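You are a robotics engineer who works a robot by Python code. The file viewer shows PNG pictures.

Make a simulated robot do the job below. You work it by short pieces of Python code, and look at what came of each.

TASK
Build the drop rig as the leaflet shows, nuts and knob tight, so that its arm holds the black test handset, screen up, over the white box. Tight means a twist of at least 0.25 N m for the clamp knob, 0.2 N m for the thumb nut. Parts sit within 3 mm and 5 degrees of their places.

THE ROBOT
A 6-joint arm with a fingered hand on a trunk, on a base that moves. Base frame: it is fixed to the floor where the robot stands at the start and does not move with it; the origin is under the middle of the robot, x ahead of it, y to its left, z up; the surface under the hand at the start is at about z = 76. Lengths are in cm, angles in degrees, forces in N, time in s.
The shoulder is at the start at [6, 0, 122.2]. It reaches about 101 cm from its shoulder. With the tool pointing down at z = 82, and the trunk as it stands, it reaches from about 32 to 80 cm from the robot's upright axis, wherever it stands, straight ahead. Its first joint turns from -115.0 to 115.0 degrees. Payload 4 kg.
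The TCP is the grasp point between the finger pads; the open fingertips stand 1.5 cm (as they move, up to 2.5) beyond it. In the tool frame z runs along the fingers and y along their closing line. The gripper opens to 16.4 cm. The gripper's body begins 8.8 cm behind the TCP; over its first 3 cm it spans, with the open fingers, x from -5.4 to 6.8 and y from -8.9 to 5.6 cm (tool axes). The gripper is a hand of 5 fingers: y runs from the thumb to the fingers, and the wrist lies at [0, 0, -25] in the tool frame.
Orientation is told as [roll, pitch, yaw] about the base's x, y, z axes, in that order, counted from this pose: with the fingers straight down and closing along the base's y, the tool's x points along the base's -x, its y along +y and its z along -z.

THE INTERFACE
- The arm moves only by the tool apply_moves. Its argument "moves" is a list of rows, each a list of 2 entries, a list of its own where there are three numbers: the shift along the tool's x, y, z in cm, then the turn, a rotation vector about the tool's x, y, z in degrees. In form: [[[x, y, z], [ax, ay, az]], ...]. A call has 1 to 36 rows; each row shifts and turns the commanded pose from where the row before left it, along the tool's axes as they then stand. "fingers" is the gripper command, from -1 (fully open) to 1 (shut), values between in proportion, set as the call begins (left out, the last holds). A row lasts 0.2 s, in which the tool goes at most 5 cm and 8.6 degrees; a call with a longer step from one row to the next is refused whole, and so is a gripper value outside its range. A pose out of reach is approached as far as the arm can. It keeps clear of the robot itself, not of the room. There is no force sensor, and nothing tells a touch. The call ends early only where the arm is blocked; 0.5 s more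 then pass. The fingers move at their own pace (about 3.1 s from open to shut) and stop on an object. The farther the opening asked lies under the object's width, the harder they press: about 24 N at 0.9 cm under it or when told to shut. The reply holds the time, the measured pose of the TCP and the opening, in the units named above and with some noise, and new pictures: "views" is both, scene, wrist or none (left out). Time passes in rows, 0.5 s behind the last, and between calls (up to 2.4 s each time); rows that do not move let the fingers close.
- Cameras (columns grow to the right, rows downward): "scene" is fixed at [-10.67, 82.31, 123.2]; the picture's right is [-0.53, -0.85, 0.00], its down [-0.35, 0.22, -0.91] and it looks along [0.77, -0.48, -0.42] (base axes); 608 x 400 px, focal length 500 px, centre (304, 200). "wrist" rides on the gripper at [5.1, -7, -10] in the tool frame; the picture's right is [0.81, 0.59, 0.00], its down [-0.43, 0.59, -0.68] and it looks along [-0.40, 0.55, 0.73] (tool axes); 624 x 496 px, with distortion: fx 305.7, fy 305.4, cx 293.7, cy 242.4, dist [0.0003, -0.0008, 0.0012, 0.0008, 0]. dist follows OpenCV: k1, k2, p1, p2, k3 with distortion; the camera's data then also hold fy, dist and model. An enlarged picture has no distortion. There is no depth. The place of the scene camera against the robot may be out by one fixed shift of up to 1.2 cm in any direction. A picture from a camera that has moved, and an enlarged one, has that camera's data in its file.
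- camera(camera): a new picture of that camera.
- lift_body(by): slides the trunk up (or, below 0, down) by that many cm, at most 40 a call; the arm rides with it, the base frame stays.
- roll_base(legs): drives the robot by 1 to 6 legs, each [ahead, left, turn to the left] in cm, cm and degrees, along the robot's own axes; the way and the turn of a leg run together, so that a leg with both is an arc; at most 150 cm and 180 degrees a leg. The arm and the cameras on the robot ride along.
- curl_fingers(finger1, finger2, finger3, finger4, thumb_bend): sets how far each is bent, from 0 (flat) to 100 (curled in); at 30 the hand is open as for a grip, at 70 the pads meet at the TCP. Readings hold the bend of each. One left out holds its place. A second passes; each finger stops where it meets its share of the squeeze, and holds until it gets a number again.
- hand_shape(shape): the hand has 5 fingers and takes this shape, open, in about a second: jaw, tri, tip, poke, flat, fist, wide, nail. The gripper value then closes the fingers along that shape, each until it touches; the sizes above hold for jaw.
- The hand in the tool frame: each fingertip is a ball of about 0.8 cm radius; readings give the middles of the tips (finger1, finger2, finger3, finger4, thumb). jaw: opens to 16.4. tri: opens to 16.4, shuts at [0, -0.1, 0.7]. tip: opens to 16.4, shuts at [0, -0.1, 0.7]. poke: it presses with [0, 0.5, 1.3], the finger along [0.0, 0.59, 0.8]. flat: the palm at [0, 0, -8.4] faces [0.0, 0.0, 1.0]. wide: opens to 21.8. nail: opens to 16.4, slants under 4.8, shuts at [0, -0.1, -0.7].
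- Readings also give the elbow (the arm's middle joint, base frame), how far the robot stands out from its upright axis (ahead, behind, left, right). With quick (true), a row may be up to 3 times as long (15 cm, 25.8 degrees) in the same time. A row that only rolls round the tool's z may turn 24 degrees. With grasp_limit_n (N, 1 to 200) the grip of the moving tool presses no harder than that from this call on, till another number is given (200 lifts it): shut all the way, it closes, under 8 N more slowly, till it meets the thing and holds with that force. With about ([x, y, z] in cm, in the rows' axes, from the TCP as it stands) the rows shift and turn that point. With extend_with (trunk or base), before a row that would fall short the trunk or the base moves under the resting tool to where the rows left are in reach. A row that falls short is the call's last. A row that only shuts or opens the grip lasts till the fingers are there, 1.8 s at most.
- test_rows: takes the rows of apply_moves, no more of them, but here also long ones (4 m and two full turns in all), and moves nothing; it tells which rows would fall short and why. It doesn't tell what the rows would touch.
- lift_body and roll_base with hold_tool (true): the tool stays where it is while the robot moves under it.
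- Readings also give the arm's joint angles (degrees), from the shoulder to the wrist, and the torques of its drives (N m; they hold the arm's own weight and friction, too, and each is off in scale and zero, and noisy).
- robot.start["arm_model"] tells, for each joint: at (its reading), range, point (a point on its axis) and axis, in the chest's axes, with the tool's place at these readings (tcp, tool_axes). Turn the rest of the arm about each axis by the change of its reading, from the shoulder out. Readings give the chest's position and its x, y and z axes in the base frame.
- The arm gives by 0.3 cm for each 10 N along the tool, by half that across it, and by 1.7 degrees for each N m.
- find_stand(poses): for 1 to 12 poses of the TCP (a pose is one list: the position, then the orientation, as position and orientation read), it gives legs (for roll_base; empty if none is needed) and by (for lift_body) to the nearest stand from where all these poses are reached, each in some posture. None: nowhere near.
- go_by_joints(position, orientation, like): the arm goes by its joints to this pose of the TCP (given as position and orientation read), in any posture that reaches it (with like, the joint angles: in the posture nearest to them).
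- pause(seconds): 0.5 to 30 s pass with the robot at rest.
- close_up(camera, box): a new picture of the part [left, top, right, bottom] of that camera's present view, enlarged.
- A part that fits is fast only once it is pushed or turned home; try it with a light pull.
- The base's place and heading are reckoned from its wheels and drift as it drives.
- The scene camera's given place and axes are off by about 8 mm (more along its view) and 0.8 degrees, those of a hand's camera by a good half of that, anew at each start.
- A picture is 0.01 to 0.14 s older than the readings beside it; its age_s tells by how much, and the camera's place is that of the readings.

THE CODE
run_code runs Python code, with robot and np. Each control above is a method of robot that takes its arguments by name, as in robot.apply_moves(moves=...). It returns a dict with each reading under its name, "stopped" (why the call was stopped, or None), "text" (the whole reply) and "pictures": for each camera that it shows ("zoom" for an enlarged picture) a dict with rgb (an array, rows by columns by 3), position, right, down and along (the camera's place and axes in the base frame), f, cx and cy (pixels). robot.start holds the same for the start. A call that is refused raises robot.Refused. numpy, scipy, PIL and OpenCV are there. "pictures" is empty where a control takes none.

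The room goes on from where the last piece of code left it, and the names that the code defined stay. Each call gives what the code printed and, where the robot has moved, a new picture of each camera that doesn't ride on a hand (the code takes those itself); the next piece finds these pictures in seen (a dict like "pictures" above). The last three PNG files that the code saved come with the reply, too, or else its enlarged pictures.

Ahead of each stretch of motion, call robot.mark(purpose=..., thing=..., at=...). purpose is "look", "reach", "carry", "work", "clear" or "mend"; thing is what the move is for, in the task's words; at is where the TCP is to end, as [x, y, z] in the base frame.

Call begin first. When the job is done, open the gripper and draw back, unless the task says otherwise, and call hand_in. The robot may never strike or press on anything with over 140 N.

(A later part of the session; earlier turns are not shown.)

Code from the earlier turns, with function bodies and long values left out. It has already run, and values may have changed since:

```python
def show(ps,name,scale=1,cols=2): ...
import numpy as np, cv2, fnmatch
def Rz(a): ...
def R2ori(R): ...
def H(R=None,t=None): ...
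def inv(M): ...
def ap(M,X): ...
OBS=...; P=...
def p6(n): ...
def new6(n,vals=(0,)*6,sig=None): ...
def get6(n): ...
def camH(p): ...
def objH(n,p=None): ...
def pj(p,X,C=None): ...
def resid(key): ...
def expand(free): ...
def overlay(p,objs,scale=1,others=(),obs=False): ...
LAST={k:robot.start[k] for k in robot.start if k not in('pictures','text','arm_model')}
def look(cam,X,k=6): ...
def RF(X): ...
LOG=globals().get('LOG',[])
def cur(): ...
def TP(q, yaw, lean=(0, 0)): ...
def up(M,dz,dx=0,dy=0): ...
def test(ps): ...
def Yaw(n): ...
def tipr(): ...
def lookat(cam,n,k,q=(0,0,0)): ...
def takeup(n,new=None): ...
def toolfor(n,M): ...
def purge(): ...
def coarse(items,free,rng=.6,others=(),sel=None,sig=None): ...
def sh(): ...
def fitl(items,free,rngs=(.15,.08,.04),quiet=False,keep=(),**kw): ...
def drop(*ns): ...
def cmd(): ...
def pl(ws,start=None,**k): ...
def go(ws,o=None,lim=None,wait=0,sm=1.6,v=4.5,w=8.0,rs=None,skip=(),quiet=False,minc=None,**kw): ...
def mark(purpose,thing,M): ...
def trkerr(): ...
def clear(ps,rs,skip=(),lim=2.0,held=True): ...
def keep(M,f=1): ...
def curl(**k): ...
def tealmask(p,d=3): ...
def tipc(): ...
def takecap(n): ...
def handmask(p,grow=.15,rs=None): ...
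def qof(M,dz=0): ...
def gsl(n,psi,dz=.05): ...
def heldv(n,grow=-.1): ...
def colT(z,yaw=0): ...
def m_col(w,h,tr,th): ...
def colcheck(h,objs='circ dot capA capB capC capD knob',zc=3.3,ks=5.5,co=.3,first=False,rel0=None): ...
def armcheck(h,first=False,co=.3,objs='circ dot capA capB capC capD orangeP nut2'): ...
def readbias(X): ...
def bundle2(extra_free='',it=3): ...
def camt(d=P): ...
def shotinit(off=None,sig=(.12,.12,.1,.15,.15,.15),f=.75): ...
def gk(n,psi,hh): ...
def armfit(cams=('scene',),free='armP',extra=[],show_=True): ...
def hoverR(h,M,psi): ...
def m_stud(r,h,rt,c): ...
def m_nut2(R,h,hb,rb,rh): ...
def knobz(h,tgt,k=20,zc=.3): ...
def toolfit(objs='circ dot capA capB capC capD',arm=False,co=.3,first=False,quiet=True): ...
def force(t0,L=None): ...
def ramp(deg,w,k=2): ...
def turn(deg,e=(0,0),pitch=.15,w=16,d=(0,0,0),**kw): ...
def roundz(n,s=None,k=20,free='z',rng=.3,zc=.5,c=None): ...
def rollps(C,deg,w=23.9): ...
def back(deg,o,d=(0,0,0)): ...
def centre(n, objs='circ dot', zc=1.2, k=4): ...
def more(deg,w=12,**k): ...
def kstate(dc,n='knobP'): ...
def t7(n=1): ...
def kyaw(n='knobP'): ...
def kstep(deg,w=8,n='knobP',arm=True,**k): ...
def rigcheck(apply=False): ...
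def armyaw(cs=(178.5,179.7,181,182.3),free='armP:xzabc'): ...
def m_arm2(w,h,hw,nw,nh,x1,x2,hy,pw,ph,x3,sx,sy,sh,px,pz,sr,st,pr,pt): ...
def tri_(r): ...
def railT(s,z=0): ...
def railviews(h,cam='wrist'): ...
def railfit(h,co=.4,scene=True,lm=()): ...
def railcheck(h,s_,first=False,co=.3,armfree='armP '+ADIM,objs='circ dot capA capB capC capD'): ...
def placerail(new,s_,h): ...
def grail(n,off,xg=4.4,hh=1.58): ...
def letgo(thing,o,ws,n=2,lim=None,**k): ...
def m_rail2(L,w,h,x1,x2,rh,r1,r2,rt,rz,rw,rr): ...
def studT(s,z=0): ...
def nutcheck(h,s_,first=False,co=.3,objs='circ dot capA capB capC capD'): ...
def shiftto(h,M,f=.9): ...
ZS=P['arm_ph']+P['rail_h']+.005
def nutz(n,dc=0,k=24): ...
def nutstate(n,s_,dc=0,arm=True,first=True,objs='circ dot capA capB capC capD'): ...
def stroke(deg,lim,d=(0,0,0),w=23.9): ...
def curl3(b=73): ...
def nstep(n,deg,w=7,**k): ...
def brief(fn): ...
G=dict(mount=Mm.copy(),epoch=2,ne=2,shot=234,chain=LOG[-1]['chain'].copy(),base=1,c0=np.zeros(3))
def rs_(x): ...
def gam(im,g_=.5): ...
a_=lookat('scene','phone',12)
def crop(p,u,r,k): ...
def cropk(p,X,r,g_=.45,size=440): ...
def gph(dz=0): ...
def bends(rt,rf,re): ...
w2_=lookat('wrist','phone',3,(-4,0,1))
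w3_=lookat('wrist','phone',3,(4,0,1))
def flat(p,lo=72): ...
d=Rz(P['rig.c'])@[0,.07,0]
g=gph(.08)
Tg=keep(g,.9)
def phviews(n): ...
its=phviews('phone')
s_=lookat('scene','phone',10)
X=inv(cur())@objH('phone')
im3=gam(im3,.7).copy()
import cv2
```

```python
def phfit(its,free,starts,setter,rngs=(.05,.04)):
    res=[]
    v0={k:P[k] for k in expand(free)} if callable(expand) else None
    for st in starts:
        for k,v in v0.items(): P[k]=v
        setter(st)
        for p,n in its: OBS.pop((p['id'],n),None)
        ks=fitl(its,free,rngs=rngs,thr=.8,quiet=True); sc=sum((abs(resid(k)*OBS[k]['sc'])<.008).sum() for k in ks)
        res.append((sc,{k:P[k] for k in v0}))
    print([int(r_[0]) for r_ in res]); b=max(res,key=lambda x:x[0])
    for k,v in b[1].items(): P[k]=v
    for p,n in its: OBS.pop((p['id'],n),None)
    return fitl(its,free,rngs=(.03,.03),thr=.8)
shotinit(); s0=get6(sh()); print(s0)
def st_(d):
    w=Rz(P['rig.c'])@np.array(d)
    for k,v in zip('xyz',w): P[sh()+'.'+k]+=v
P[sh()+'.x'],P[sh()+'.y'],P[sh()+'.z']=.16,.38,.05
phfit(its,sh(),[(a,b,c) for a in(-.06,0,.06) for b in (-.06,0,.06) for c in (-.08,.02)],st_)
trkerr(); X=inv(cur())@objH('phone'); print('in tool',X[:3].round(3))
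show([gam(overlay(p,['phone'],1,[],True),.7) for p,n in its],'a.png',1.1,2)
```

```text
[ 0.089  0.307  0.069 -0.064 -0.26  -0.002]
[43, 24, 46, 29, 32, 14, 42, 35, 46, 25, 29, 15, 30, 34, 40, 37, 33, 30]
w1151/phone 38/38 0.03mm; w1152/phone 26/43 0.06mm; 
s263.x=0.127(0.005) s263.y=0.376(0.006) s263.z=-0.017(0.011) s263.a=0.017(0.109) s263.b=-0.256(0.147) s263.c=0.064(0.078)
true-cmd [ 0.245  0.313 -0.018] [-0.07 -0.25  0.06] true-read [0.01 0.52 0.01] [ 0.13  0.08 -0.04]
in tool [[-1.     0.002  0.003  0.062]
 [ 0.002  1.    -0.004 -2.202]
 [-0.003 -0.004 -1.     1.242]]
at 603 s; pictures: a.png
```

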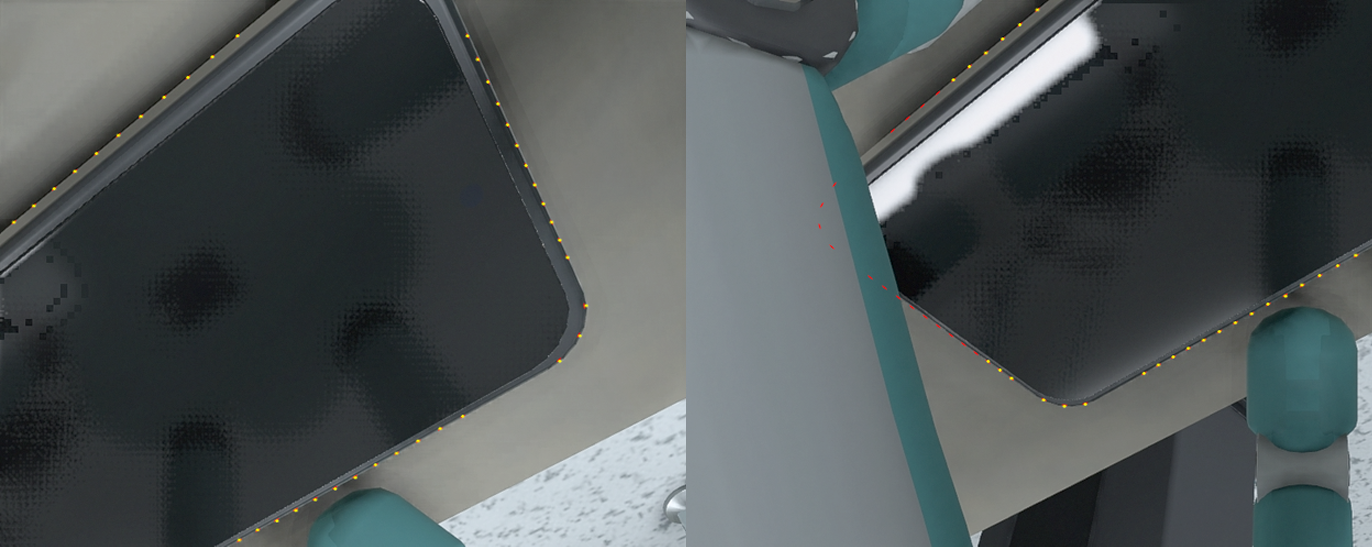

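```python
drop('phone'); purge()
curl(finger2=67.4,finger3=67.4,thumb_bend=47.8)
print(tipr().round(2))
for k,v in zip(p6(sh()),get6('s%d'%(G['shot']-1))): P[k]=float(v)
h=takeup('phone'); print(h,get6(h))
its=phviews(h); s_=lookat('scene',h,10) if 0 else look('scene',objH('phone')[:3,3],10)
def sth(d):
    for k,v in zip('xyz',d): P[h+'.'+k]+=v
new6(h,get6(h),sig=(.3,.3,.1,1.5,1.5,2))
phfit(its,h,[(a,b,0) for a in(-.06,0,.06) for b in (-.24,-.16,-.08,0,.08,.16,.24)],sth); print(get6(h))
show([gam(overlay(p,[h],1,[],True),.7) for p,n in its]+[gam(overlay(s_,['phone'],1,[],False),.7)],'a.png',1.1,2)
```

```text
t604.7 RF[-10.42 -36.42  78.38] yaw89.8 dev[ 0.2  -0.2   0.02] rot[-0.2  -0.22  0.1 ] open8.89 q[64, 52, 80, 0, 47, 117] tq[0.54, -25.91, -6.66, 0.05, -0.14, -0.09] 
[17.0, 64.0, 64.0, 13.0, 47.0] [[10.11, -3.32, -0.23], [1.13, 1.57, 0.76], [-1.17, 1.63, 0.78], [-10.37, -3.35, -0.26], [0.03, -5.57, 0.72]]
[10.64  1.93  2.01 10.9   5.57]
phoneh [-0.062 -2.202 -1.242  0.225 -0.173  0.108]
[11, 18, 16, 12, 27, 28, 21, 13, 24, 15, 23, 38, 32, 31, 12, 15, 8, 18, 31, 30, 31]
w1154/phoneh 32/38 0.02mm; w1155/phoneh 14/43 0.03mm; 
phoneh.x=-0.072(0.007) phoneh.y=-2.072(0.016) phoneh.z=-1.260(0.050) phoneh.a=0.003(1.009) phoneh.b=-0.157(0.278) phoneh.c=0.312(0.199)
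[-0.072 -2.072 -1.26   0.003 -0.157  0.312]
at 605 s; pictures: scene, a.png
```

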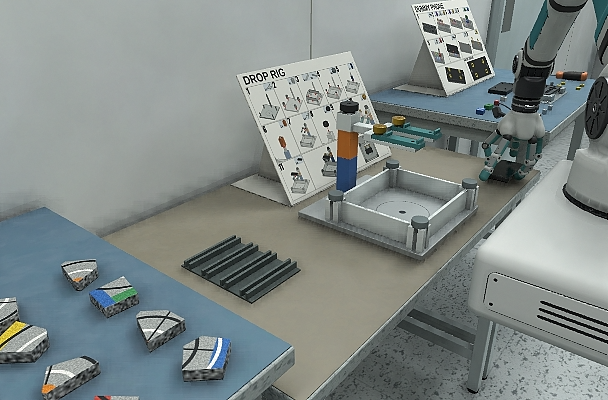

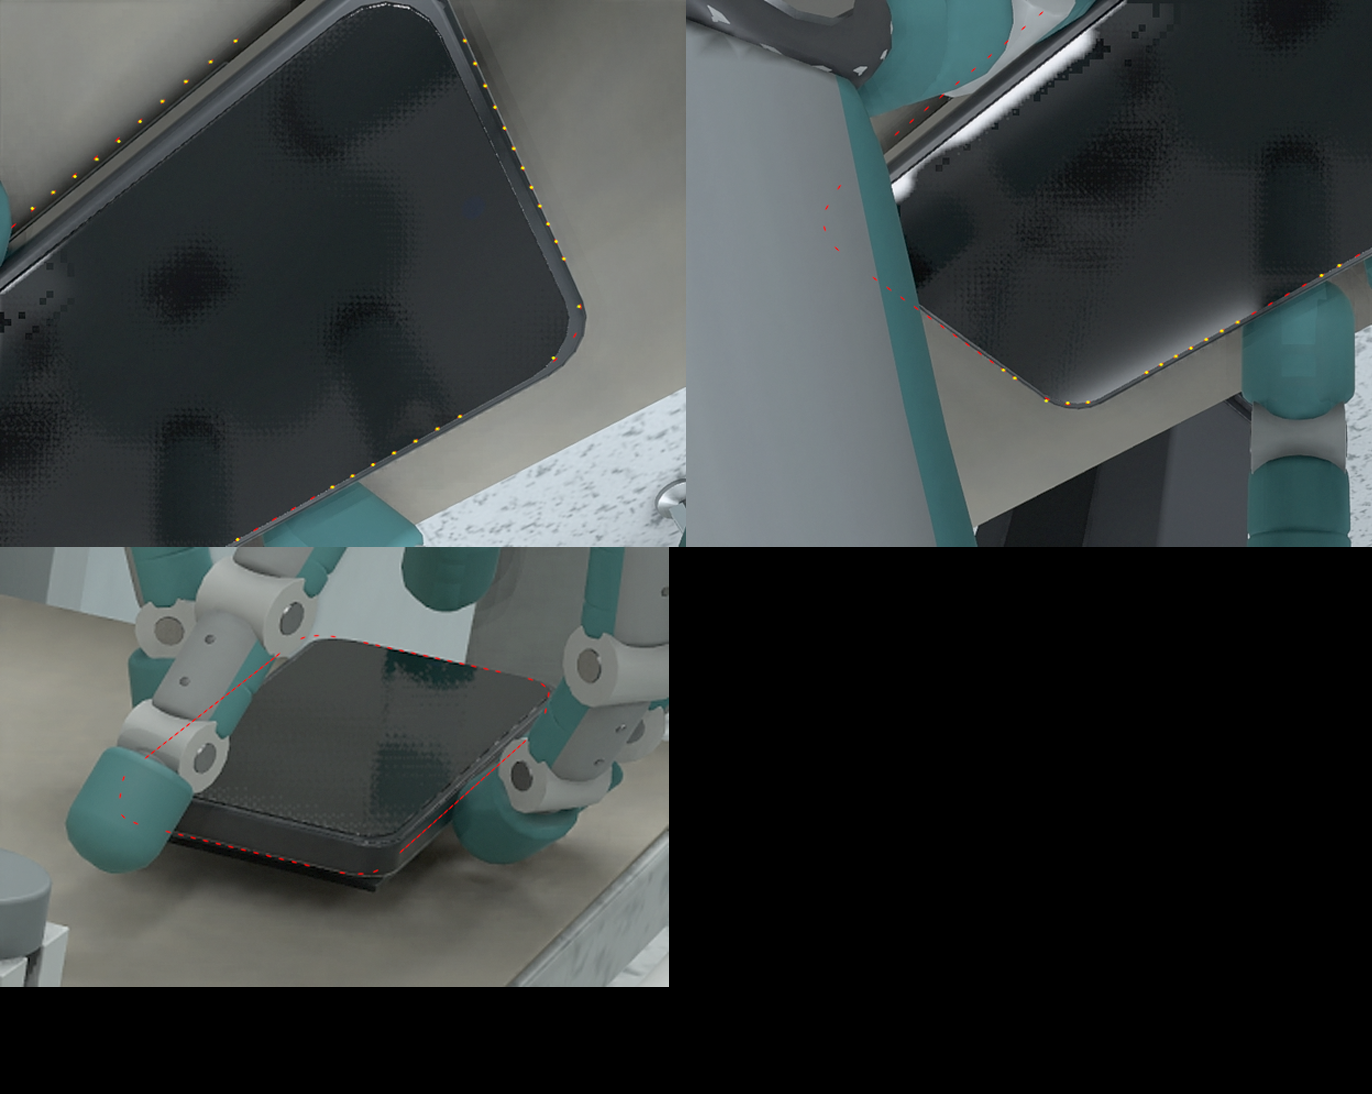

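```python
new6(h,[-.07,-1.96,-1.24,.2,-.17,.3],sig=(.3,.3,.1,1.5,1.5,2))
phfit(its,h,[(a,b,0) for a in(-.04,.04) for b in (-.06,0,.06)],sth); print(get6(h)); h0=get6(h).copy(); drop(h)
C=cmd(); mark('carry','test handset',up(C,1.8))
go([(up(C,1.8),.6)],sm=1); print(LAST['bend'],LAST['fingertips'])
its=phviews(h); s_=look('scene',objH('phone')[:3,3]+[0,0,1.5],10)
phfit(its,h,[(0,b,c) for b in (-.06,0,.06) for c in (-.2,-.1,0,.1)],sth); print(get6(h)-h0)
show([gam(overlay(p,[h],1,[],True),.7) for p,n in its]+[gam(overlay(s_,[h],1,[],False),.7)],'a.png',1.1,2)
```

```text
[25, 25, 24, 27, 32, 30]
w1154/phoneh 31/37 0.03mm; w1155/phoneh 13/44 0.07mm; 
phoneh.x=-0.018(0.006) phoneh.y=-1.919(0.015) phoneh.z=-1.303(0.045) phoneh.a=0.521(0.886) phoneh.b=-0.011(0.258) phoneh.c=0.368(0.185)
[-0.018 -1.919 -1.303  0.521 -0.011  0.368]
t605.8 RF[-10.42 -36.42  80.18] yaw89.8 dev[ 0.25 -0.23 -0.  ] rot[-0.2  -0.22  0.1 ] open8.91 q[64, 51, 80, 0, 49, 117] tq[0.63, -26.2, -7.34, -0.11, -0.02, -0.05] 
[17.0, 64.0, 64.0, 13.0, 47.0] [[10.11, -3.32, -0.23], [1.0, 1.53, 0.79], [-1.11, 1.4, 0.87], [-10.37, -3.35, -0.26], [-0.02, -5.58, 0.65]]
[11, 12, 18, 17, 16, 21, 21, 20, 21, 15, 23, 19]
w1157/phoneh 23/39 0.04mm; w1158/phoneh 10/44 0.05mm; 
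phoneh.x=0.016(0.008) phoneh.y=-1.917(0.020) phoneh.z=-1.255(0.071) phoneh.a=-0.799(0.892) phoneh.b=-0.544(0.786) phoneh.c=0.156(0.190)
[ 0.034  0.002  0.048 -1.32  -0.534 -0.212]
at 606 s; pictures: scene, a.png
```

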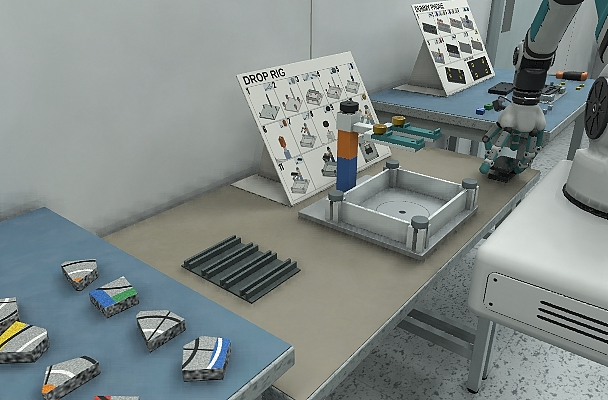

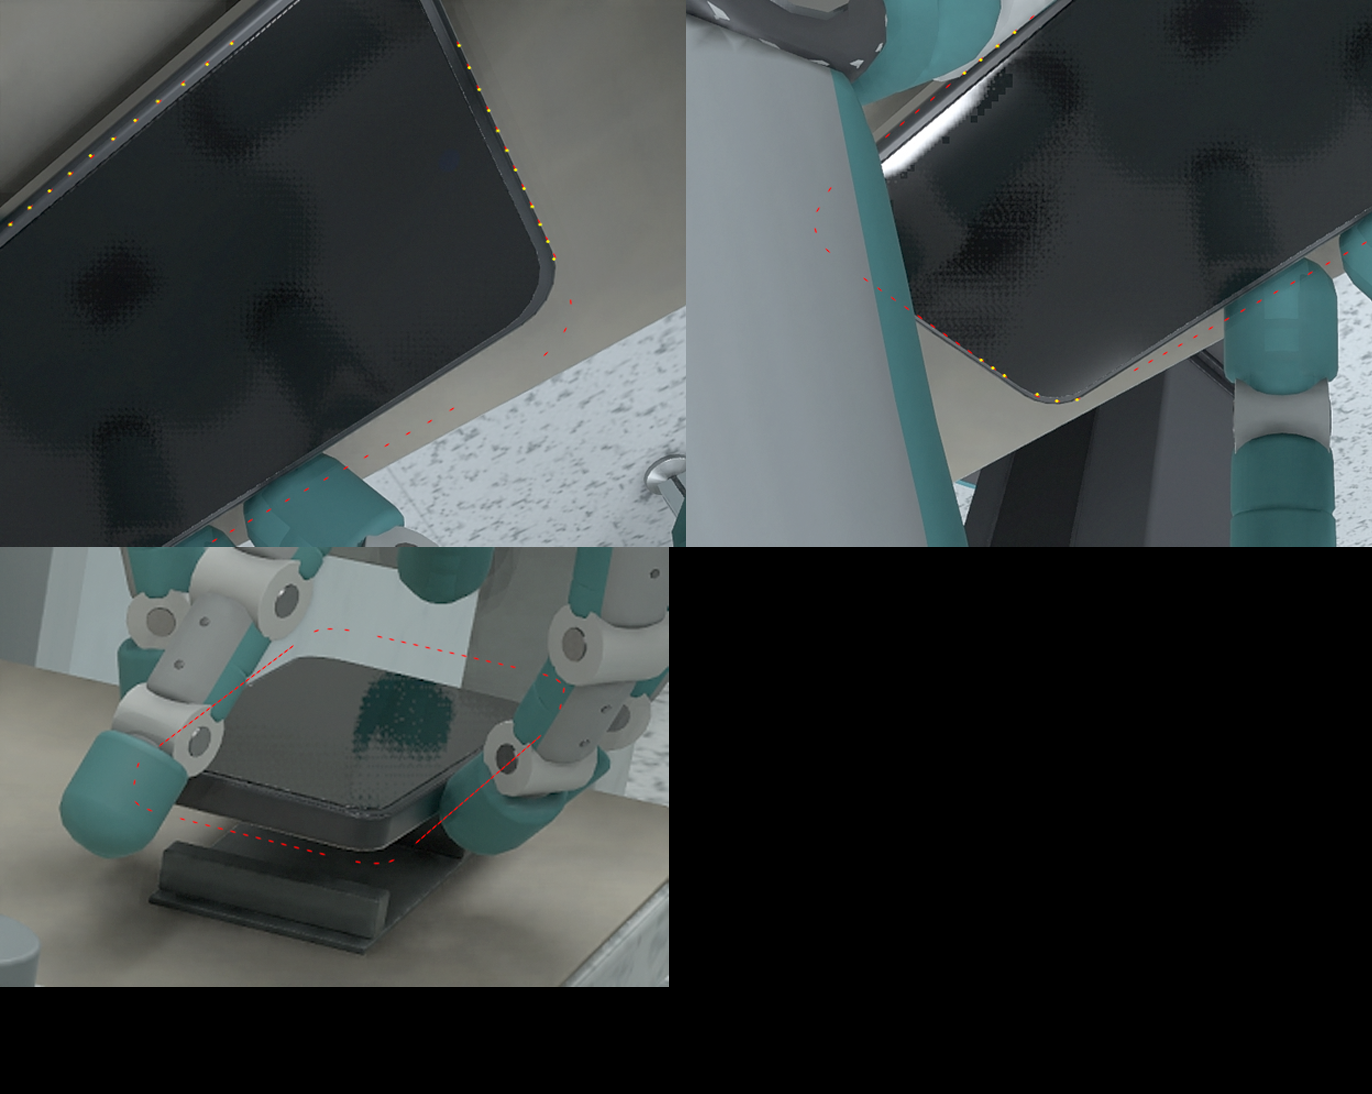

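```python
drop(h); purge()
print([(l['shot'],l['bend']) for l in LOG[-7:]])
C=cmd(); Tg=up(C,-1.8); mark('mend','test handset',Tg)
go([(Tg,.5)],sm=1,lim=18)
curl(finger1=37,finger4=37)
new6(h,[-.02,-1.92,-1.26,.2,-.1,.3],sig=(.3,.3,.1,1.5,1.5,2))
its=phviews(h); s_=look('scene',objH('phone')[:3,3],10)
phfit(its,h,[(a,b,0) for a in(-.1,0,.1) for b in (-.2,-.1,0,.1)],sth); print(get6(h))
show([gam(overlay(p,[h],1,[],True),.7) for p,n in its]+[gam(overlay(s_,['phone'],1,[],False),.7)],'a.png',1.1,2)
```

```text
[(259, [20.0, 66.0, 66.0, 27.0, 64.0]), (260, [0.0, 60.0, 60.0, 0.0, 60.0]), (261, [10.0, 60.0, 60.0, 0.0, 60.0]), (262, [17.0, 61.0, 61.0, 13.0, 43.0]), (263, [17.0, 61.0, 61.0, 13.0, 43.0]), (264, [17.0, 64.0, 64.0, 13.0, 47.0]), (265, [17.0, 64.0, 64.0, 13.0, 47.0])]
t607.3 RF[-10.42 -36.42  78.38] yaw89.8 dev[ 0.37 -0.34  0.16] rot[-0.2  -0.32  0.1 ] open8.94 q[64, 52, 80, 0, 48, 117] tq[1.28, -25.12, -5.58, -0.23, 0.02, -0.07] 
t608.3 RF[-10.42 -36.42  78.38] yaw89.8 dev[ 0.34 -0.35  0.13] rot[-0.3  -0.22  0.1 ] open7.24 q[64, 52, 80, 0, 48, 117] tq[0.74, -25.61, -6.48, -0.11, 0.17, -0.08] 
[32.0, 66.0, 66.0, 16.0, 46.0] [[8.2, -2.71, 0.65], [0.84, 1.22, 0.71], [-0.86, 1.28, 0.72], [-10.13, -3.26, -0.07], [-0.02, -5.69, 0.71]]
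[8, 13, 28, 17, 12, 11, 25, 11, 3, 11, 27, 10]
w1160/phoneh 19/39 0.03mm; w1161/phoneh 12/43 0.03mm; 
phoneh.x=-0.101(0.008) phoneh.y=-1.925(0.022) phoneh.z=-1.269(0.076) phoneh.a=0.242(1.020) phoneh.b=0.581(0.797) phoneh.c=0.603(0.184)
[-0.101 -1.925 -1.269  0.242  0.581  0.603]
at 608 s; pictures: scene, a.png
```

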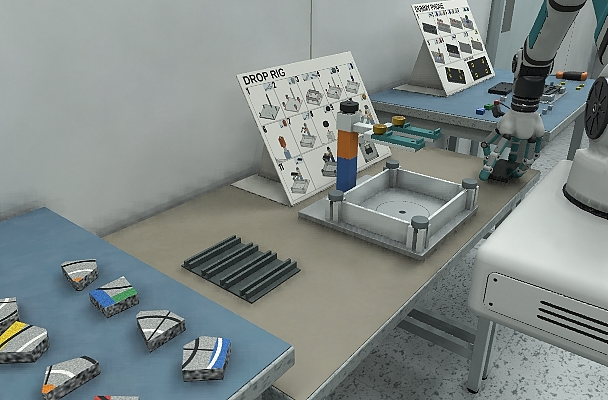

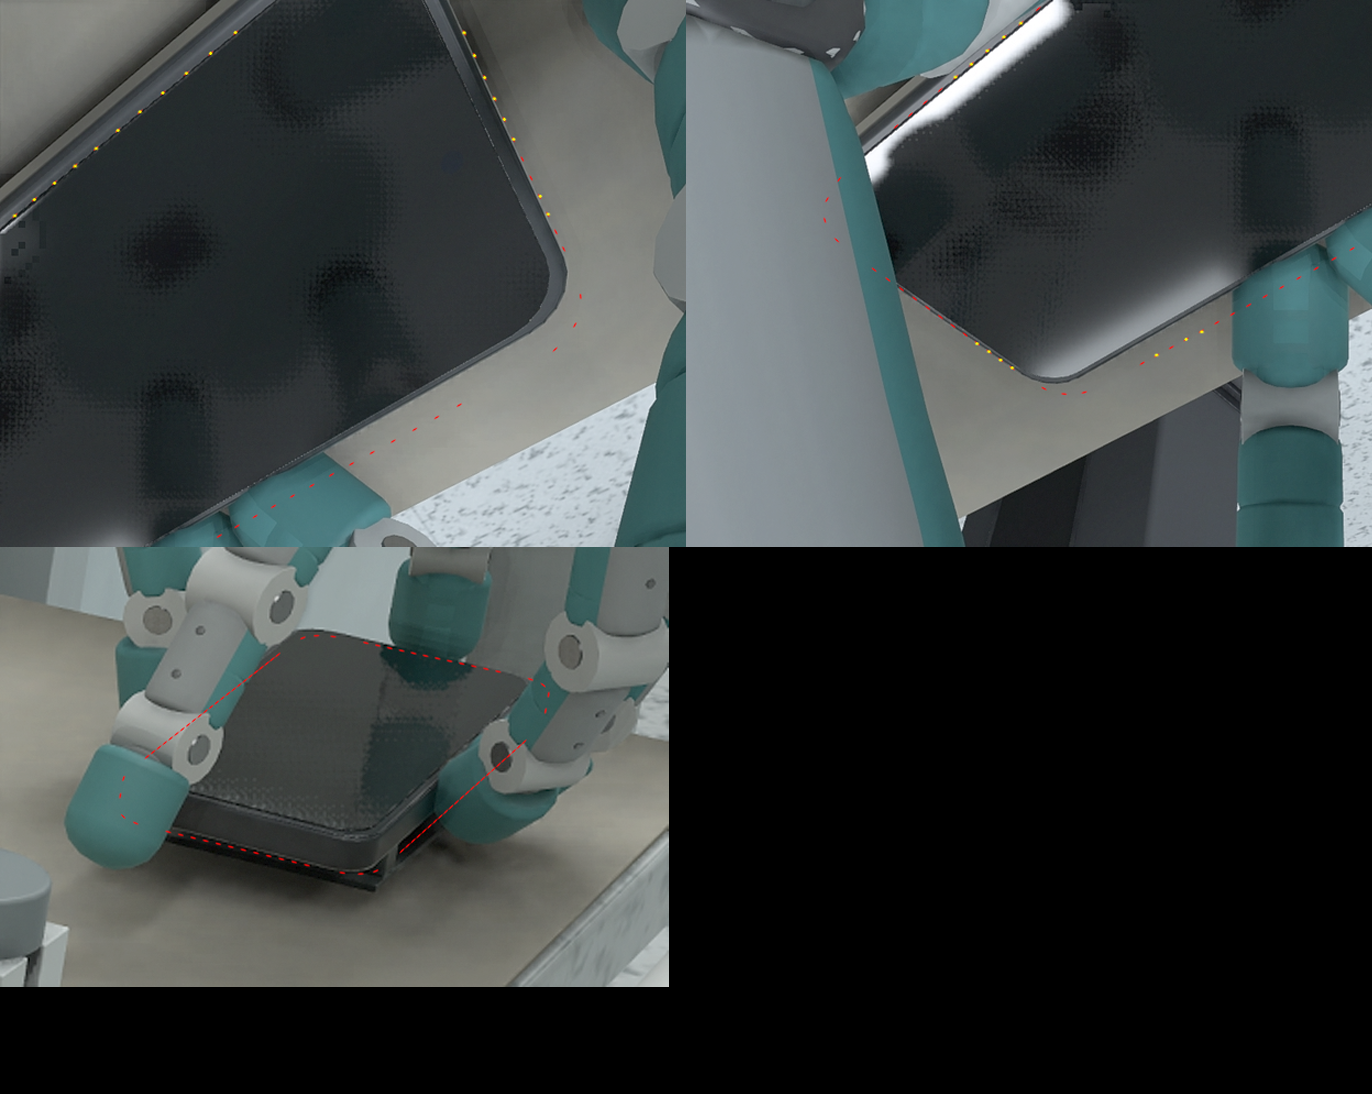

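```python
drop(h); purge()
r=curl(finger1=37,finger4=37); print(r['text'][:1500])
```

```text
t609.4 RF[-10.42 -36.42  78.38] yaw89.8 dev[ 0.35 -0.37  0.19] rot[-0.3  -0.32  0.1 ] open6.43 q[64, 52, 80, 0, 48, 117] tq[0.75, -24.43, -5.81, -0.1, 0.35, -0.08] 
[37.0, 65.0, 66.0, 28.0, 47.0] [[7.27, -2.4, 0.68], [0.83, 1.23, 0.74], [-0.83, 1.3, 0.78], [-8.83, -2.86, 0.48], [-0.05, -5.61, 0.74]]
time: 609.4
position: [59.61, -20.16, 78.57]
orientation: [-0.3, 0.4, 109.6]
opening: 6.43
shape: fingers
bend: [37.0, 65.0, 66.0, 28.0, 47.0]
fingertips: [[7.27, -2.4, 0.68], [0.83, 1.23, 0.74], [-0.83, 1.3, 0.78], [-8.83, -2.86, 0.48], [-0.05, -5.61, 0.74]]
joint angles: [63.9, 52.2, 0.0, 79.8, 0.1, 47.6, 116.8]
joint torques: [0.75, -24.43, 0.48, -5.81, -0.1, 0.35, -0.08]
elbow: [35.36, 2.71, 127.72]
trunk travel left (down, up): [-62.0, 37.0]
robot x, y, heading: [7.64, 21.36, 20.5]
stands out: [43.4, 33.5, 31.4, 65.7]
chest position: [8.12, 21.04, 109.17]
chest axes: [[0.9368, 0.3499, -0.0007], [-0.3499, 0.9368, 0.0013], [0.0012, -0.001, 1.0]]
at 609 s; pictures: scene
```

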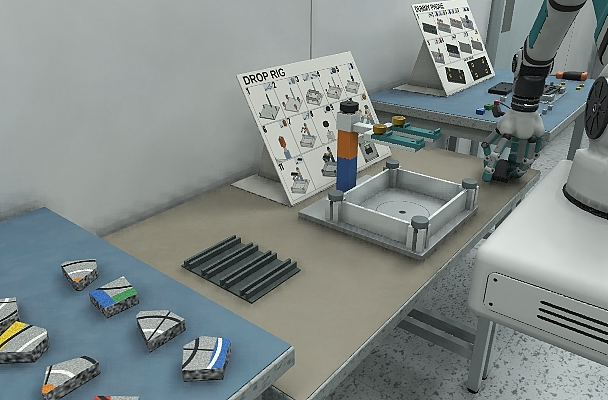

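```python
r=curl(finger1=41,finger4=41)
new6(h,[-.07,-2.3,-1.4,.2,-.1,.3],sig=(.3,.3,.15,1.5,1.5,2))
its=phviews(h); s_=look('scene',objH('phone')[:3,3],10)
phfit(its,h,[(a,b,c) for a in(-.08,.08) for b in (-.2,-.1,0,.1) for c in (-.1,.05)],sth); print(get6(h))
show([gam(overlay(p,[h],1,[],True),.7) for p,n in its]+[gam(overlay(s_,['phone'],1,[],False),.7)],'a.png',1.1,2)
```

```text
t610.6 RF[-10.42 -36.42  78.38] yaw89.8 dev[ 0.29 -0.27  0.02] rot[-0.1  -0.32  0.1 ] open5.98 q[64, 52, 80, 0, 48, 117] tq[0.55, -25.42, -7.14, -0.05, -0.17, -0.02] 
[40.0, 66.0, 66.0, 35.0, 46.0] [[6.5, -2.14, 0.65], [0.77, 1.36, 0.74], [-1.03, 1.33, 0.75], [-7.61, -2.42, 0.84], [-0.01, -5.68, 0.67]]
[4, 9, 7, 7, 10, 7, 8, 5, 8, 3, 5, 9, 7, 7, 9, 9]
w1163/phoneh 14/39 0.14mm; w1164/phoneh 10/42 0.14mm; 
phoneh.x=-0.169(0.028) phoneh.y=-2.272(0.019) phoneh.z=-1.496(0.058) phoneh.a=0.047(1.175) phoneh.b=-0.377(0.437) phoneh.c=0.555(0.296)
[-0.169 -2.272 -1.496  0.047 -0.377  0.555]
at 611 s; pictures: scene, a.png
```

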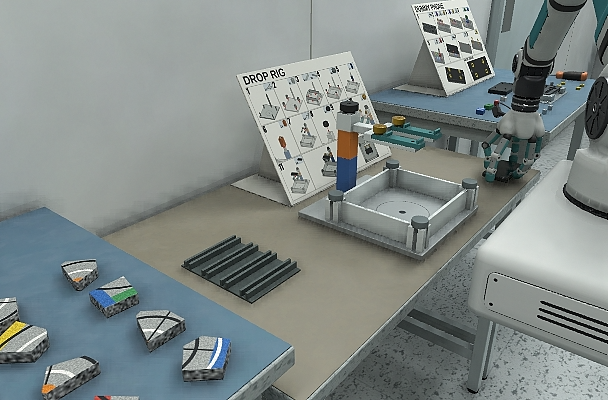

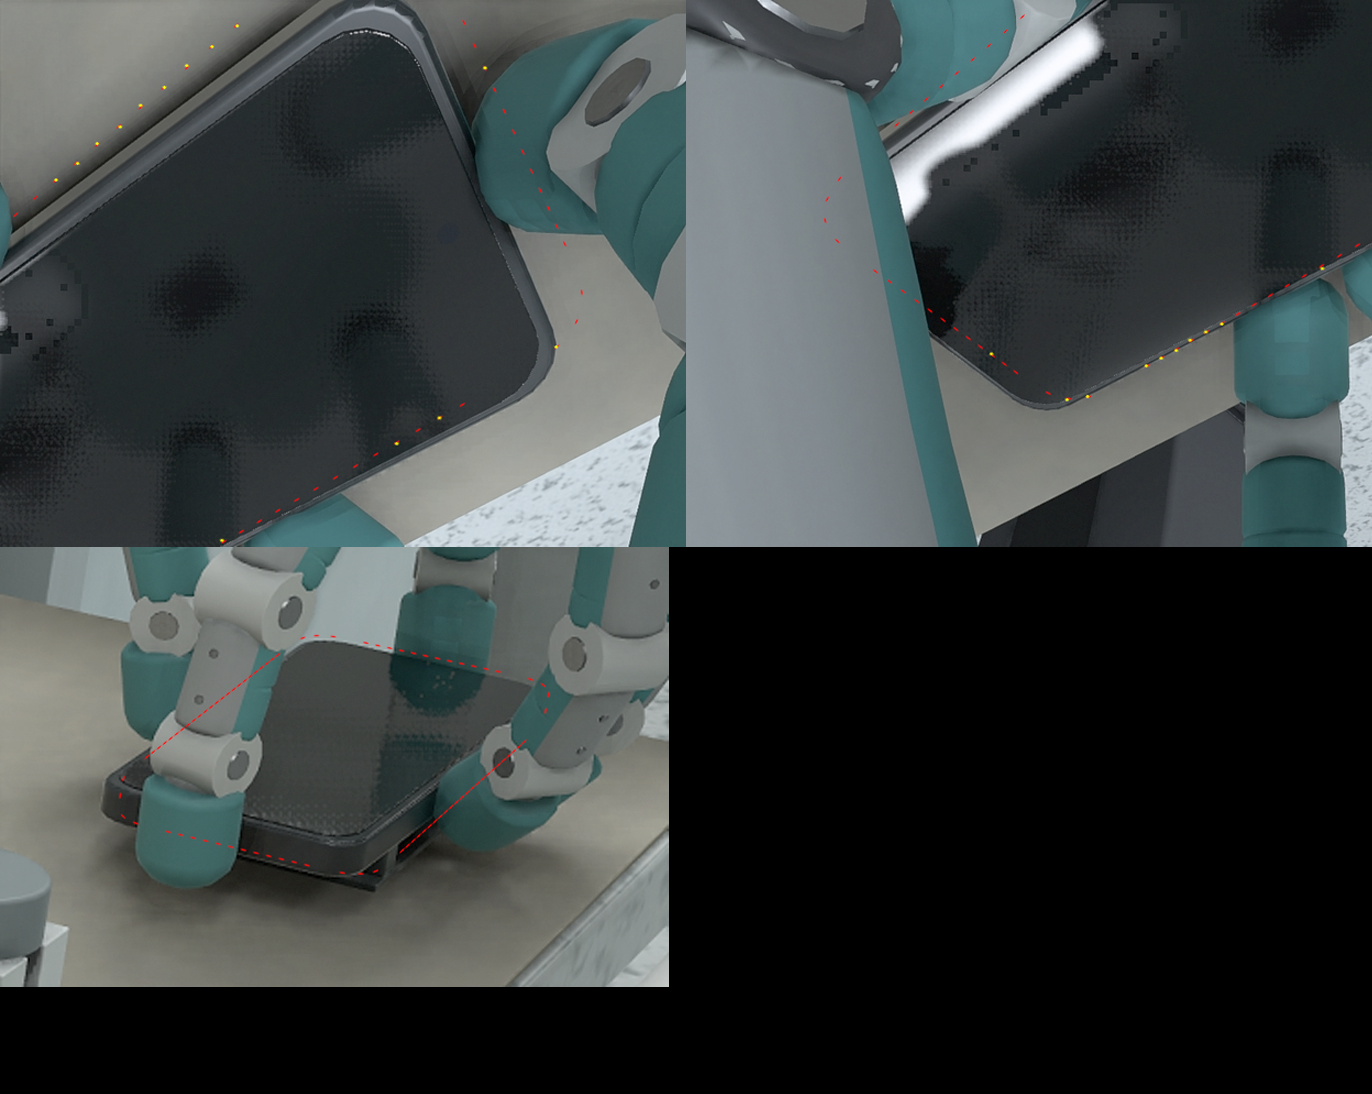

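```python
drop(h); purge()
r=curl(finger4=41.5)
def phfit2(n,extra=()):
    its=phviews(n)
    coarse(its,n+':xyc',.5)
    phfit(its,n,[(a,b,c) for a in(-.06,.06) for b in (-.1,0,.1) for c in (-.12,0,.12)],sth); print(get6(n)); return its
new6(h,[.2,-2.2,-1.3,.2,-.1,-1],sig=(.3,.3,.15,1.5,1.5,3))
its=phfit2(h); s_=look('scene',objH('phone')[:3,3],10)
show([gam(overlay(p,[h],1,[],True),.7) for p,n in its]+[gam(overlay(s_,['phone'],1,[],False),.7)],'a.png',1.1,2)
```

```text
t611.5 RF[-10.42 -36.42  78.38] yaw89.8 dev[ 0.34 -0.28  0.03] rot[-0.2  -0.32  0.1 ] open5.90 q[64, 52, 80, 0, 48, 117] tq[1.03, -25.83, -6.04, -0.16, -0.11, -0.08] 
[42.0, 67.0, 65.0, 36.0, 48.0] [[6.26, -1.8, 0.77], [0.69, 1.33, 0.72], [-1.06, 1.28, 0.69], [-7.27, -2.42, 0.65], [-0.04, -5.53, 0.65]]
shift wrist phoneh [-0.33  0.28] q3.6; shift wrist phoneh [-0.36  0.  ] q3.9; 
[14, 14, 11, 14, 12, 14, 14, 12, 16, 19, 12, 15, 8, 8, 13, 12, 10, 12]
w1166/phoneh 26/38 0.05mm; w1167/phoneh 14/45 0.04mm; 
phoneh.x=0.654(0.008) phoneh.y=-2.388(0.028) phoneh.z=-1.289(0.073) phoneh.a=0.626(1.279) phoneh.b=0.333(0.354) phoneh.c=-3.443(0.237)
[ 0.654 -2.388 -1.289  0.626  0.333 -3.443]
at 612 s; pictures: scene, a.png
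```

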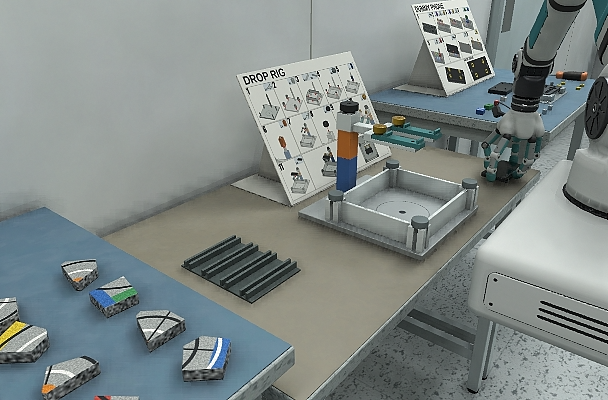

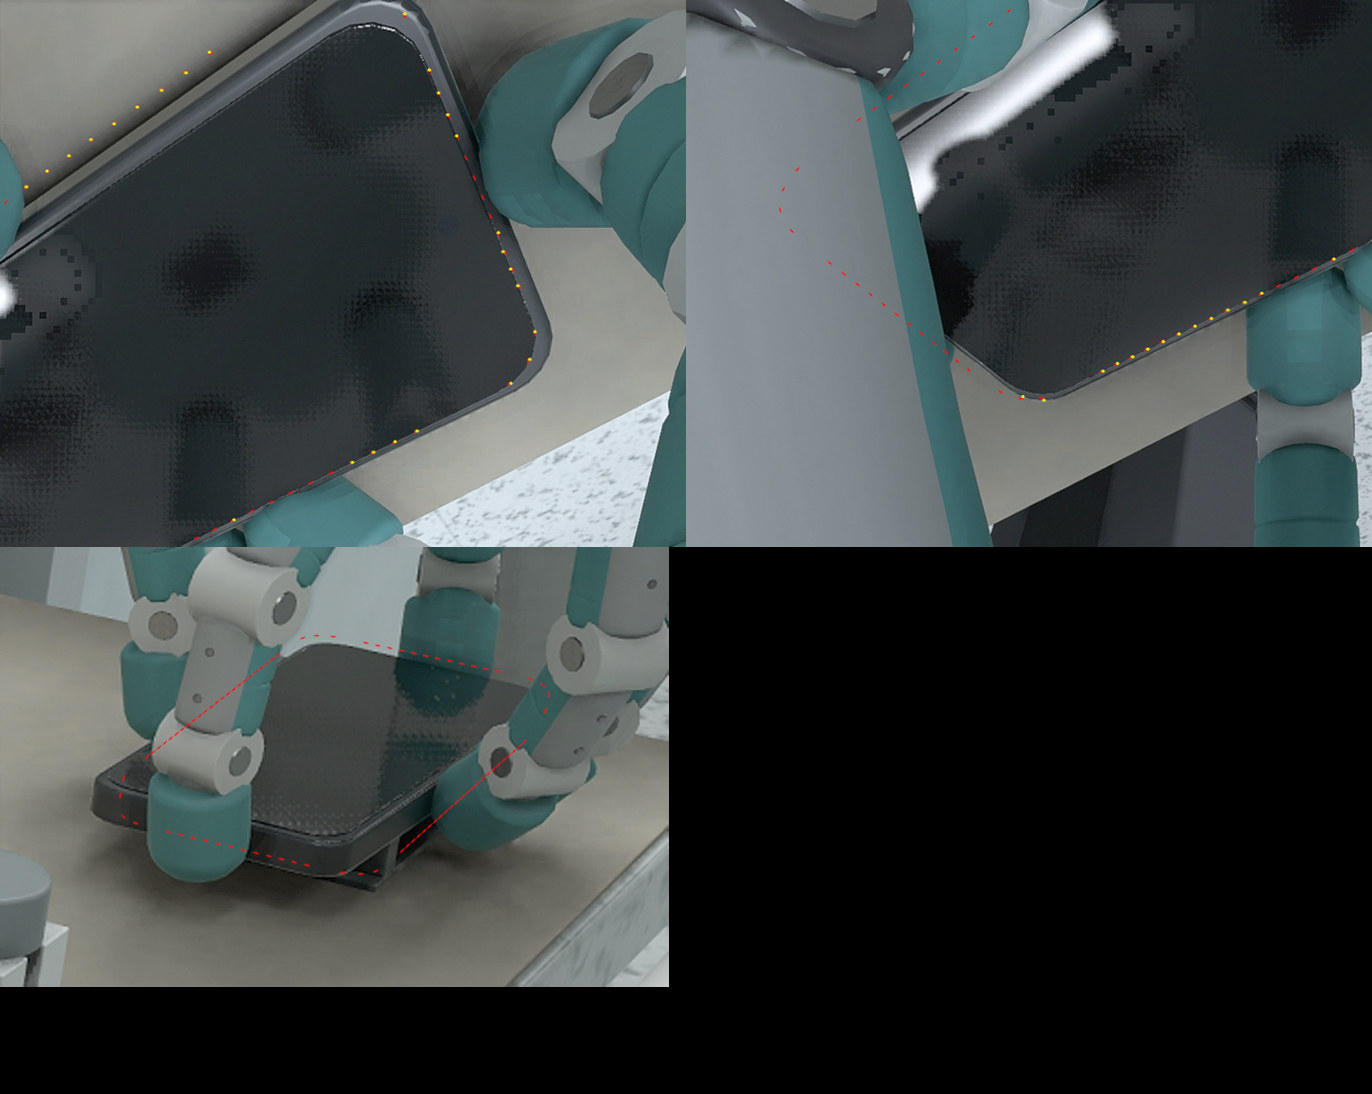

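```python
drop(h); purge()
C=cmd(); mark('carry','test handset',up(C,2.5))
go([(up(C,2.5),.7)],sm=1); print(LAST['bend'],LAST['fingertips'])
new6(h,[.5,-2.2,-1.3,.2,-.1,-3.4],sig=(.3,.3,.2,2,2,3))
its=phviews(h); s_=look('scene',objH('phone')[:3,3]+[0,0,2.5],10); s_['mask']=handmask(s_,-.1); tealmask(s_)
phfit(its,h,[(a,b,c) for a in(-.1,0,.1) for b in (-.1,0,.1) for c in (-.15,0,.15)],sth); print(get6(h))
show([gam(overlay(p,[h],1,[],True),.7) for p,n in its]+[gam(overlay(s_,[h],1,[],False),.7)],'a.png',1.1,2)
```

```text
t612.8 RF[-10.42 -36.42  80.88] yaw89.8 dev[ 0.31 -0.25 -0.  ] rot[-0.2  -0.22  0.1 ] open5.90 q[64, 50, 80, 0, 50, 117] tq[0.65, -25.91, -7.33, -0.09, -0.03, -0.05] 
[42.0, 66.0, 65.0, 36.0, 48.0] [[6.32, -1.67, 0.68], [0.69, 1.33, 0.72], [-1.2, 1.32, 0.88], [-7.27, -2.35, 0.75], [0.04, -5.5, 0.66]]
[11, 25, 21, 23, 25, 15, 29, 11, 13, 16, 27, 21, 24, 25, 14, 28, 27, 16, 9, 27, 18, 24, 21, 18, 22, 11, 16]
w1169/phoneh 19/42 0.01mm; w1170/phoneh 12/43 0.01mm; 
phoneh.x=0.377(0.019) phoneh.y=-2.119(0.032) phoneh.z=-1.381(0.088) phoneh.a=0.377(1.541) phoneh.b=0.002(0.425) phoneh.c=-3.500(0.254)
[ 0.377 -2.119 -1.381  0.377  0.002 -3.5  ]
at 613 s; pictures: scene, a.png
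```

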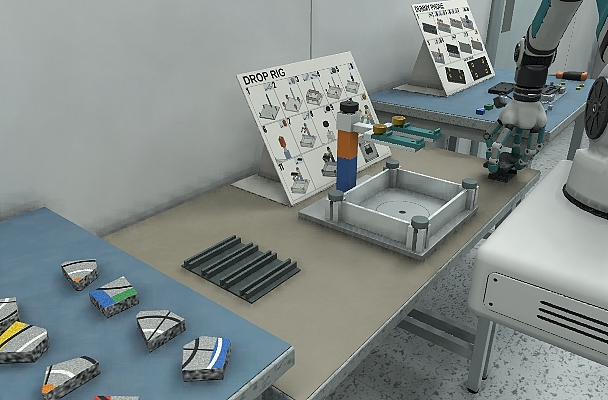

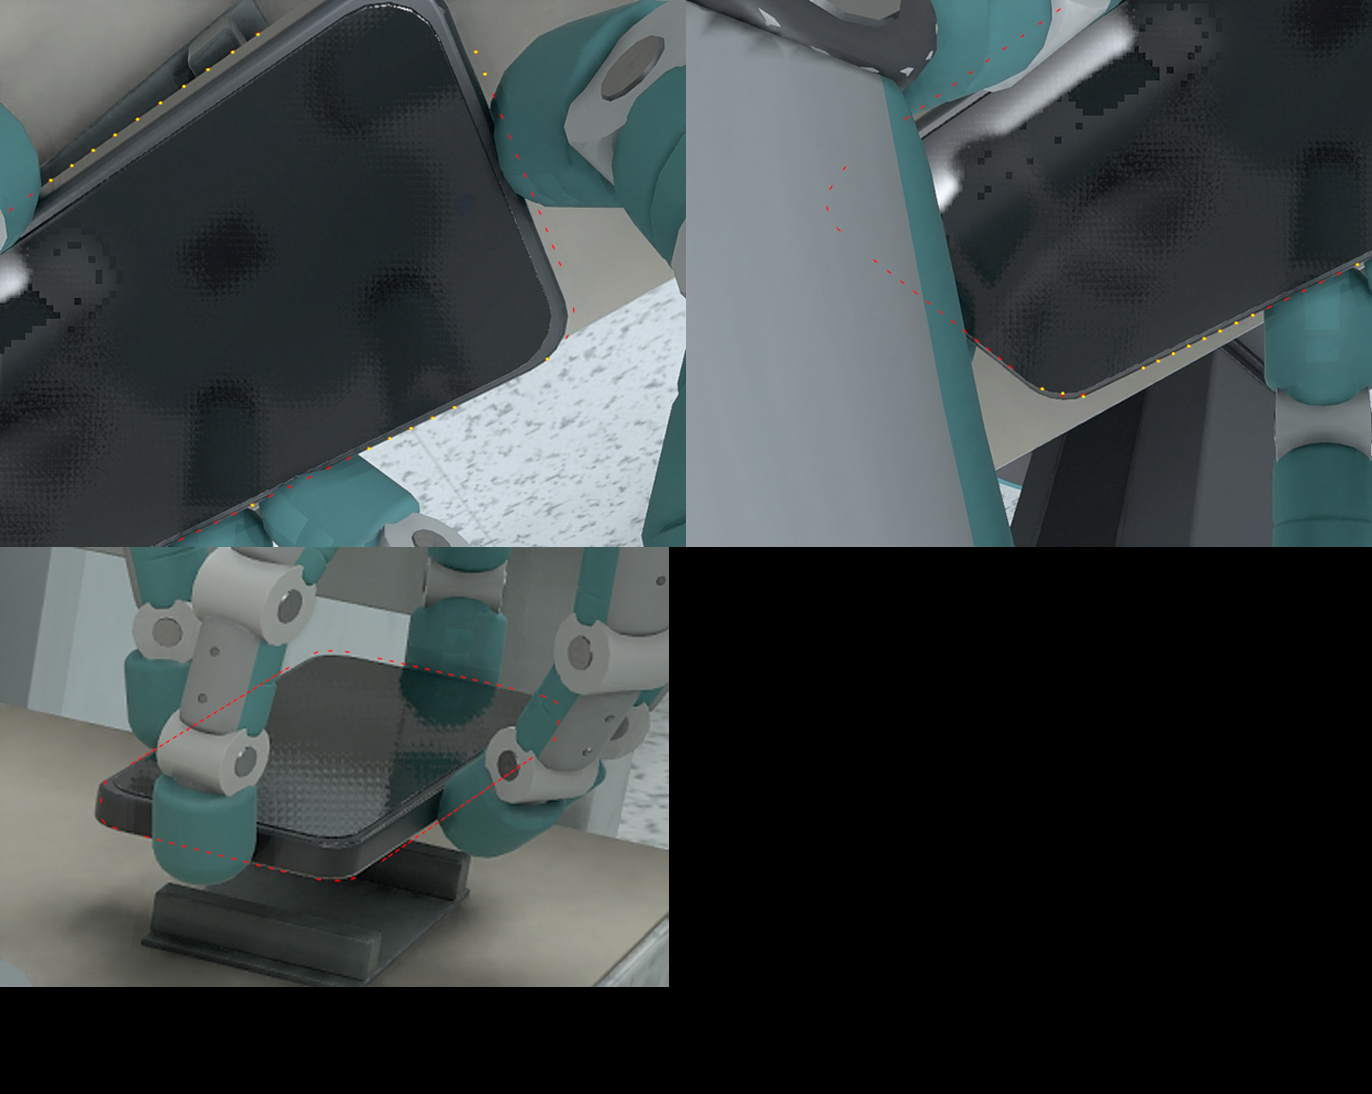

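```python
drop(h); shotinit()
def sth6(d):
    for k,v in zip('xyzabc',d): P[h+'.'+k]+=v
new6(h,[.53,-2.14,-1.33,.3,0,-3.5],sig=(.3,.3,.2,2,2,3))
w4=lookat('wrist',h,4,(-5.6,1.8,1)); w4['mask']=handmask(w4,-.2); tealmask(w4)
w5=lookat('wrist',h,4,(5.6,1.8,1)); w5['mask']=handmask(w5,-.2); tealmask(w5)
its2=its+[(w4,h),(w5,h)]
phfit(its2,h,[(a,b,c,0,d,0) for a in(-.06,0,.06) for b in (-.05,.05) for c in (-.1,0,.1) for d in (-.8,.8)],sth6); print(get6(h))
P[sh()+'.x'],P[sh()+'.y'],P[sh()+'.z']=.15,.37,0
al=its2+[(s_,h)]
coarse([(s_,h)],sh()+':xyz',.25)
fitl(al,sh()+' '+h,rngs=(.06,.04,.03),thr=.8); trkerr(); print(get6(h))
show([gam(overlay(p,[h],1,[],True),.7) for p,n in al],'a.png',.8,3)
```

```text
[34, 46, 45, 36, 44, 40, 46, 38, 45, 30, 23, 19, 31, 33, 43, 19, 21, 36, 47, 34, 42, 25, 19, 25, 27, 26, 36, 31, 26, 23, 39, 32, 37, 22, 16, 20]
w1169/phoneh 23/41 0.04mm; w1170/phoneh 12/44 0.02mm; w1172/phoneh 11/18 0.04mm; w1173/phoneh 11/25 0.05mm; 
phoneh.x=0.538(0.007) phoneh.y=-2.132(0.029) phoneh.z=-1.376(0.082) phoneh.a=0.452(1.459) phoneh.b=-0.017(0.350) phoneh.c=-3.553(0.203)
[ 0.538 -2.132 -1.376  0.452 -0.017 -3.553]
shift scene phoneh [0. 0.] q2.5; 
w1169/phoneh 22/40 0.01mm; w1170/phoneh 12/44 0.02mm; w1172/phoneh 11/18 0.04mm; w1173/phoneh 11/25 0.04mm; s1171/phoneh 28/86 0.07mm; 
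s271.x=0.164(0.065) s271.y=0.319(0.088) s271.z=0.014(0.043) s271.a=-0.031(0.121) s271.b=-0.179(0.149) s271.c=-0.030(0.141) phoneh.x=0.535(0.005) phoneh.y=-2.116(0.010) phoneh.z=-1.422(0.018) phoneh.a=1.224(0.258) phoneh.b=-0.272(0.118) phoneh.c=-3.686(0.101)
true-cmd [0.26  0.246 0.013] [-0.09 -0.16 -0.03] true-read [-0.05  0.5   0.01] [ 0.11  0.06 -0.13]
[ 0.535 -2.116 -1.422  1.224 -0.272 -3.686]
at 613 s; pictures: a.png
```

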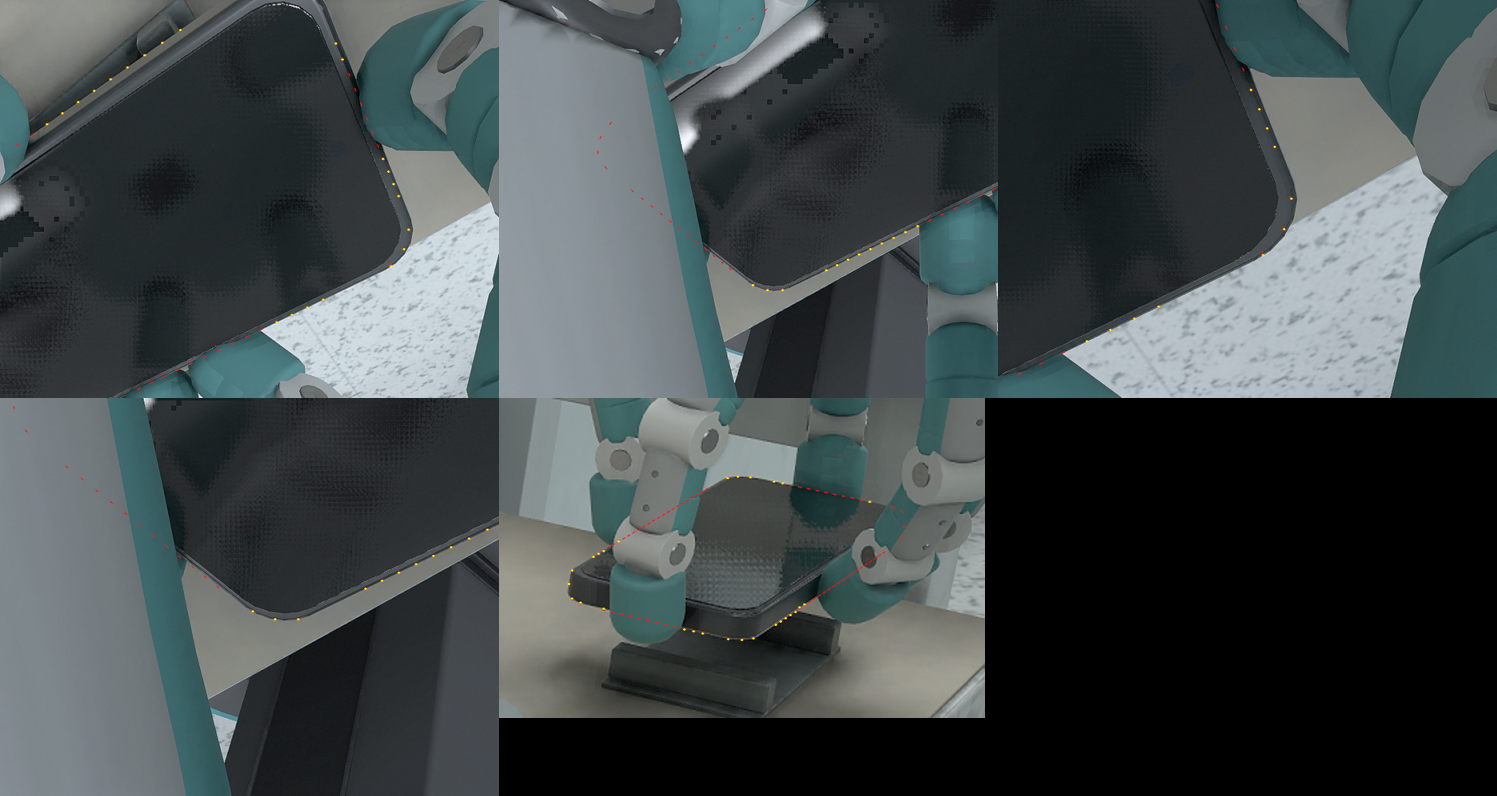

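```python
drop(h); purge()
PHX=9.566+(P['rail_r1']+P['rail_r2'])/2
def phT(z=0): return objH('armP')@H(Rz(-90),[PHX,0,ZS+z])
Th=toolfor(h,phT(1.7)); print(RF(Th[:3,3]),R2ori(Th[:3,:3])-[0,0,P['rig.c']],qof(Th))
C=cmd()
ws=[(TP([-10,-33.5,87],90.5),2.6),(TP([-6.5,-21,98.5],92),3.2),(up(Th,2.6,-.5,-5.5),3.2),(up(Th,1.6),2),(Th,1)]
ps=pl(ws,sm=2); rs5=[6.5,1.5,1.75,7.65,5.5]; print(len(ps)); clear(ps,rs5,(),3); test(ps)
print('at place'); clear([Th,toolfor(h,phT(0))],rs5,(),1.5); clear([Th,toolfor(h,phT(0))],[7.2,2,2.2,8.3,6.1],(),1.5,False)
```

```text
[-2.857 -0.729 97.094] [-1.38   0.039 93.766] ([31, 4, 124, 1, 50, 146], 0.0)
21
rows 20 clear {'armP': (2.38, 20.0, 13), 'railL': (1.85, 20.0, 20), 'railR': (0.84, 20.0, 13), 'nutL': (2.07, 20.0, 34), 'nutR': (1.61, 20.0, 34), 'held:armP': (2.23, 20.0, 23), 'held:railL': (1.04, 20.0, 60), 'held:railR': (1.05, 20.0, 30), 'held:nutL': (0.72, 20.0, 60), 'held:nutR': (0.85, 20.0, 54)}
every row is in reach
fingertips at the last pose, as now bent (base frame): [[58.5, 11.0, 96.4], [53.4, 14.9, 96.3], [52.7, 16.7, 96.2], [53.6, 23.7, 96.4], [59.5, 18.3, 96.5]]
at place
rows 1 clear {'armP': (0.86, 1.0, 13), 'railL': (1.15, 1.0, 27), 'railR': (-0.11, 1.0, 13), 'nutR': (1.31, 1.0, 33), 'held:armP': (0.81, 1.0, 23), 'held:railL': (0.09, 1.0, 23), 'held:railR': (0.1, 1.0, 29), 'held:nutL': (0.68, 0.7, 52), 'held:nutR': (0.82, 0.7, 46)}
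rows 1 clear {'armP': (0.83, 1.0, 13), 'railL': (1.18, 1.0, 20), 'railR': (-0.4, 1.0, 13), 'nutL': (1.31, 1.0, 33), 'nutR': (1.2, 1.0, 33)}
at 613 s; pictures: scene
```

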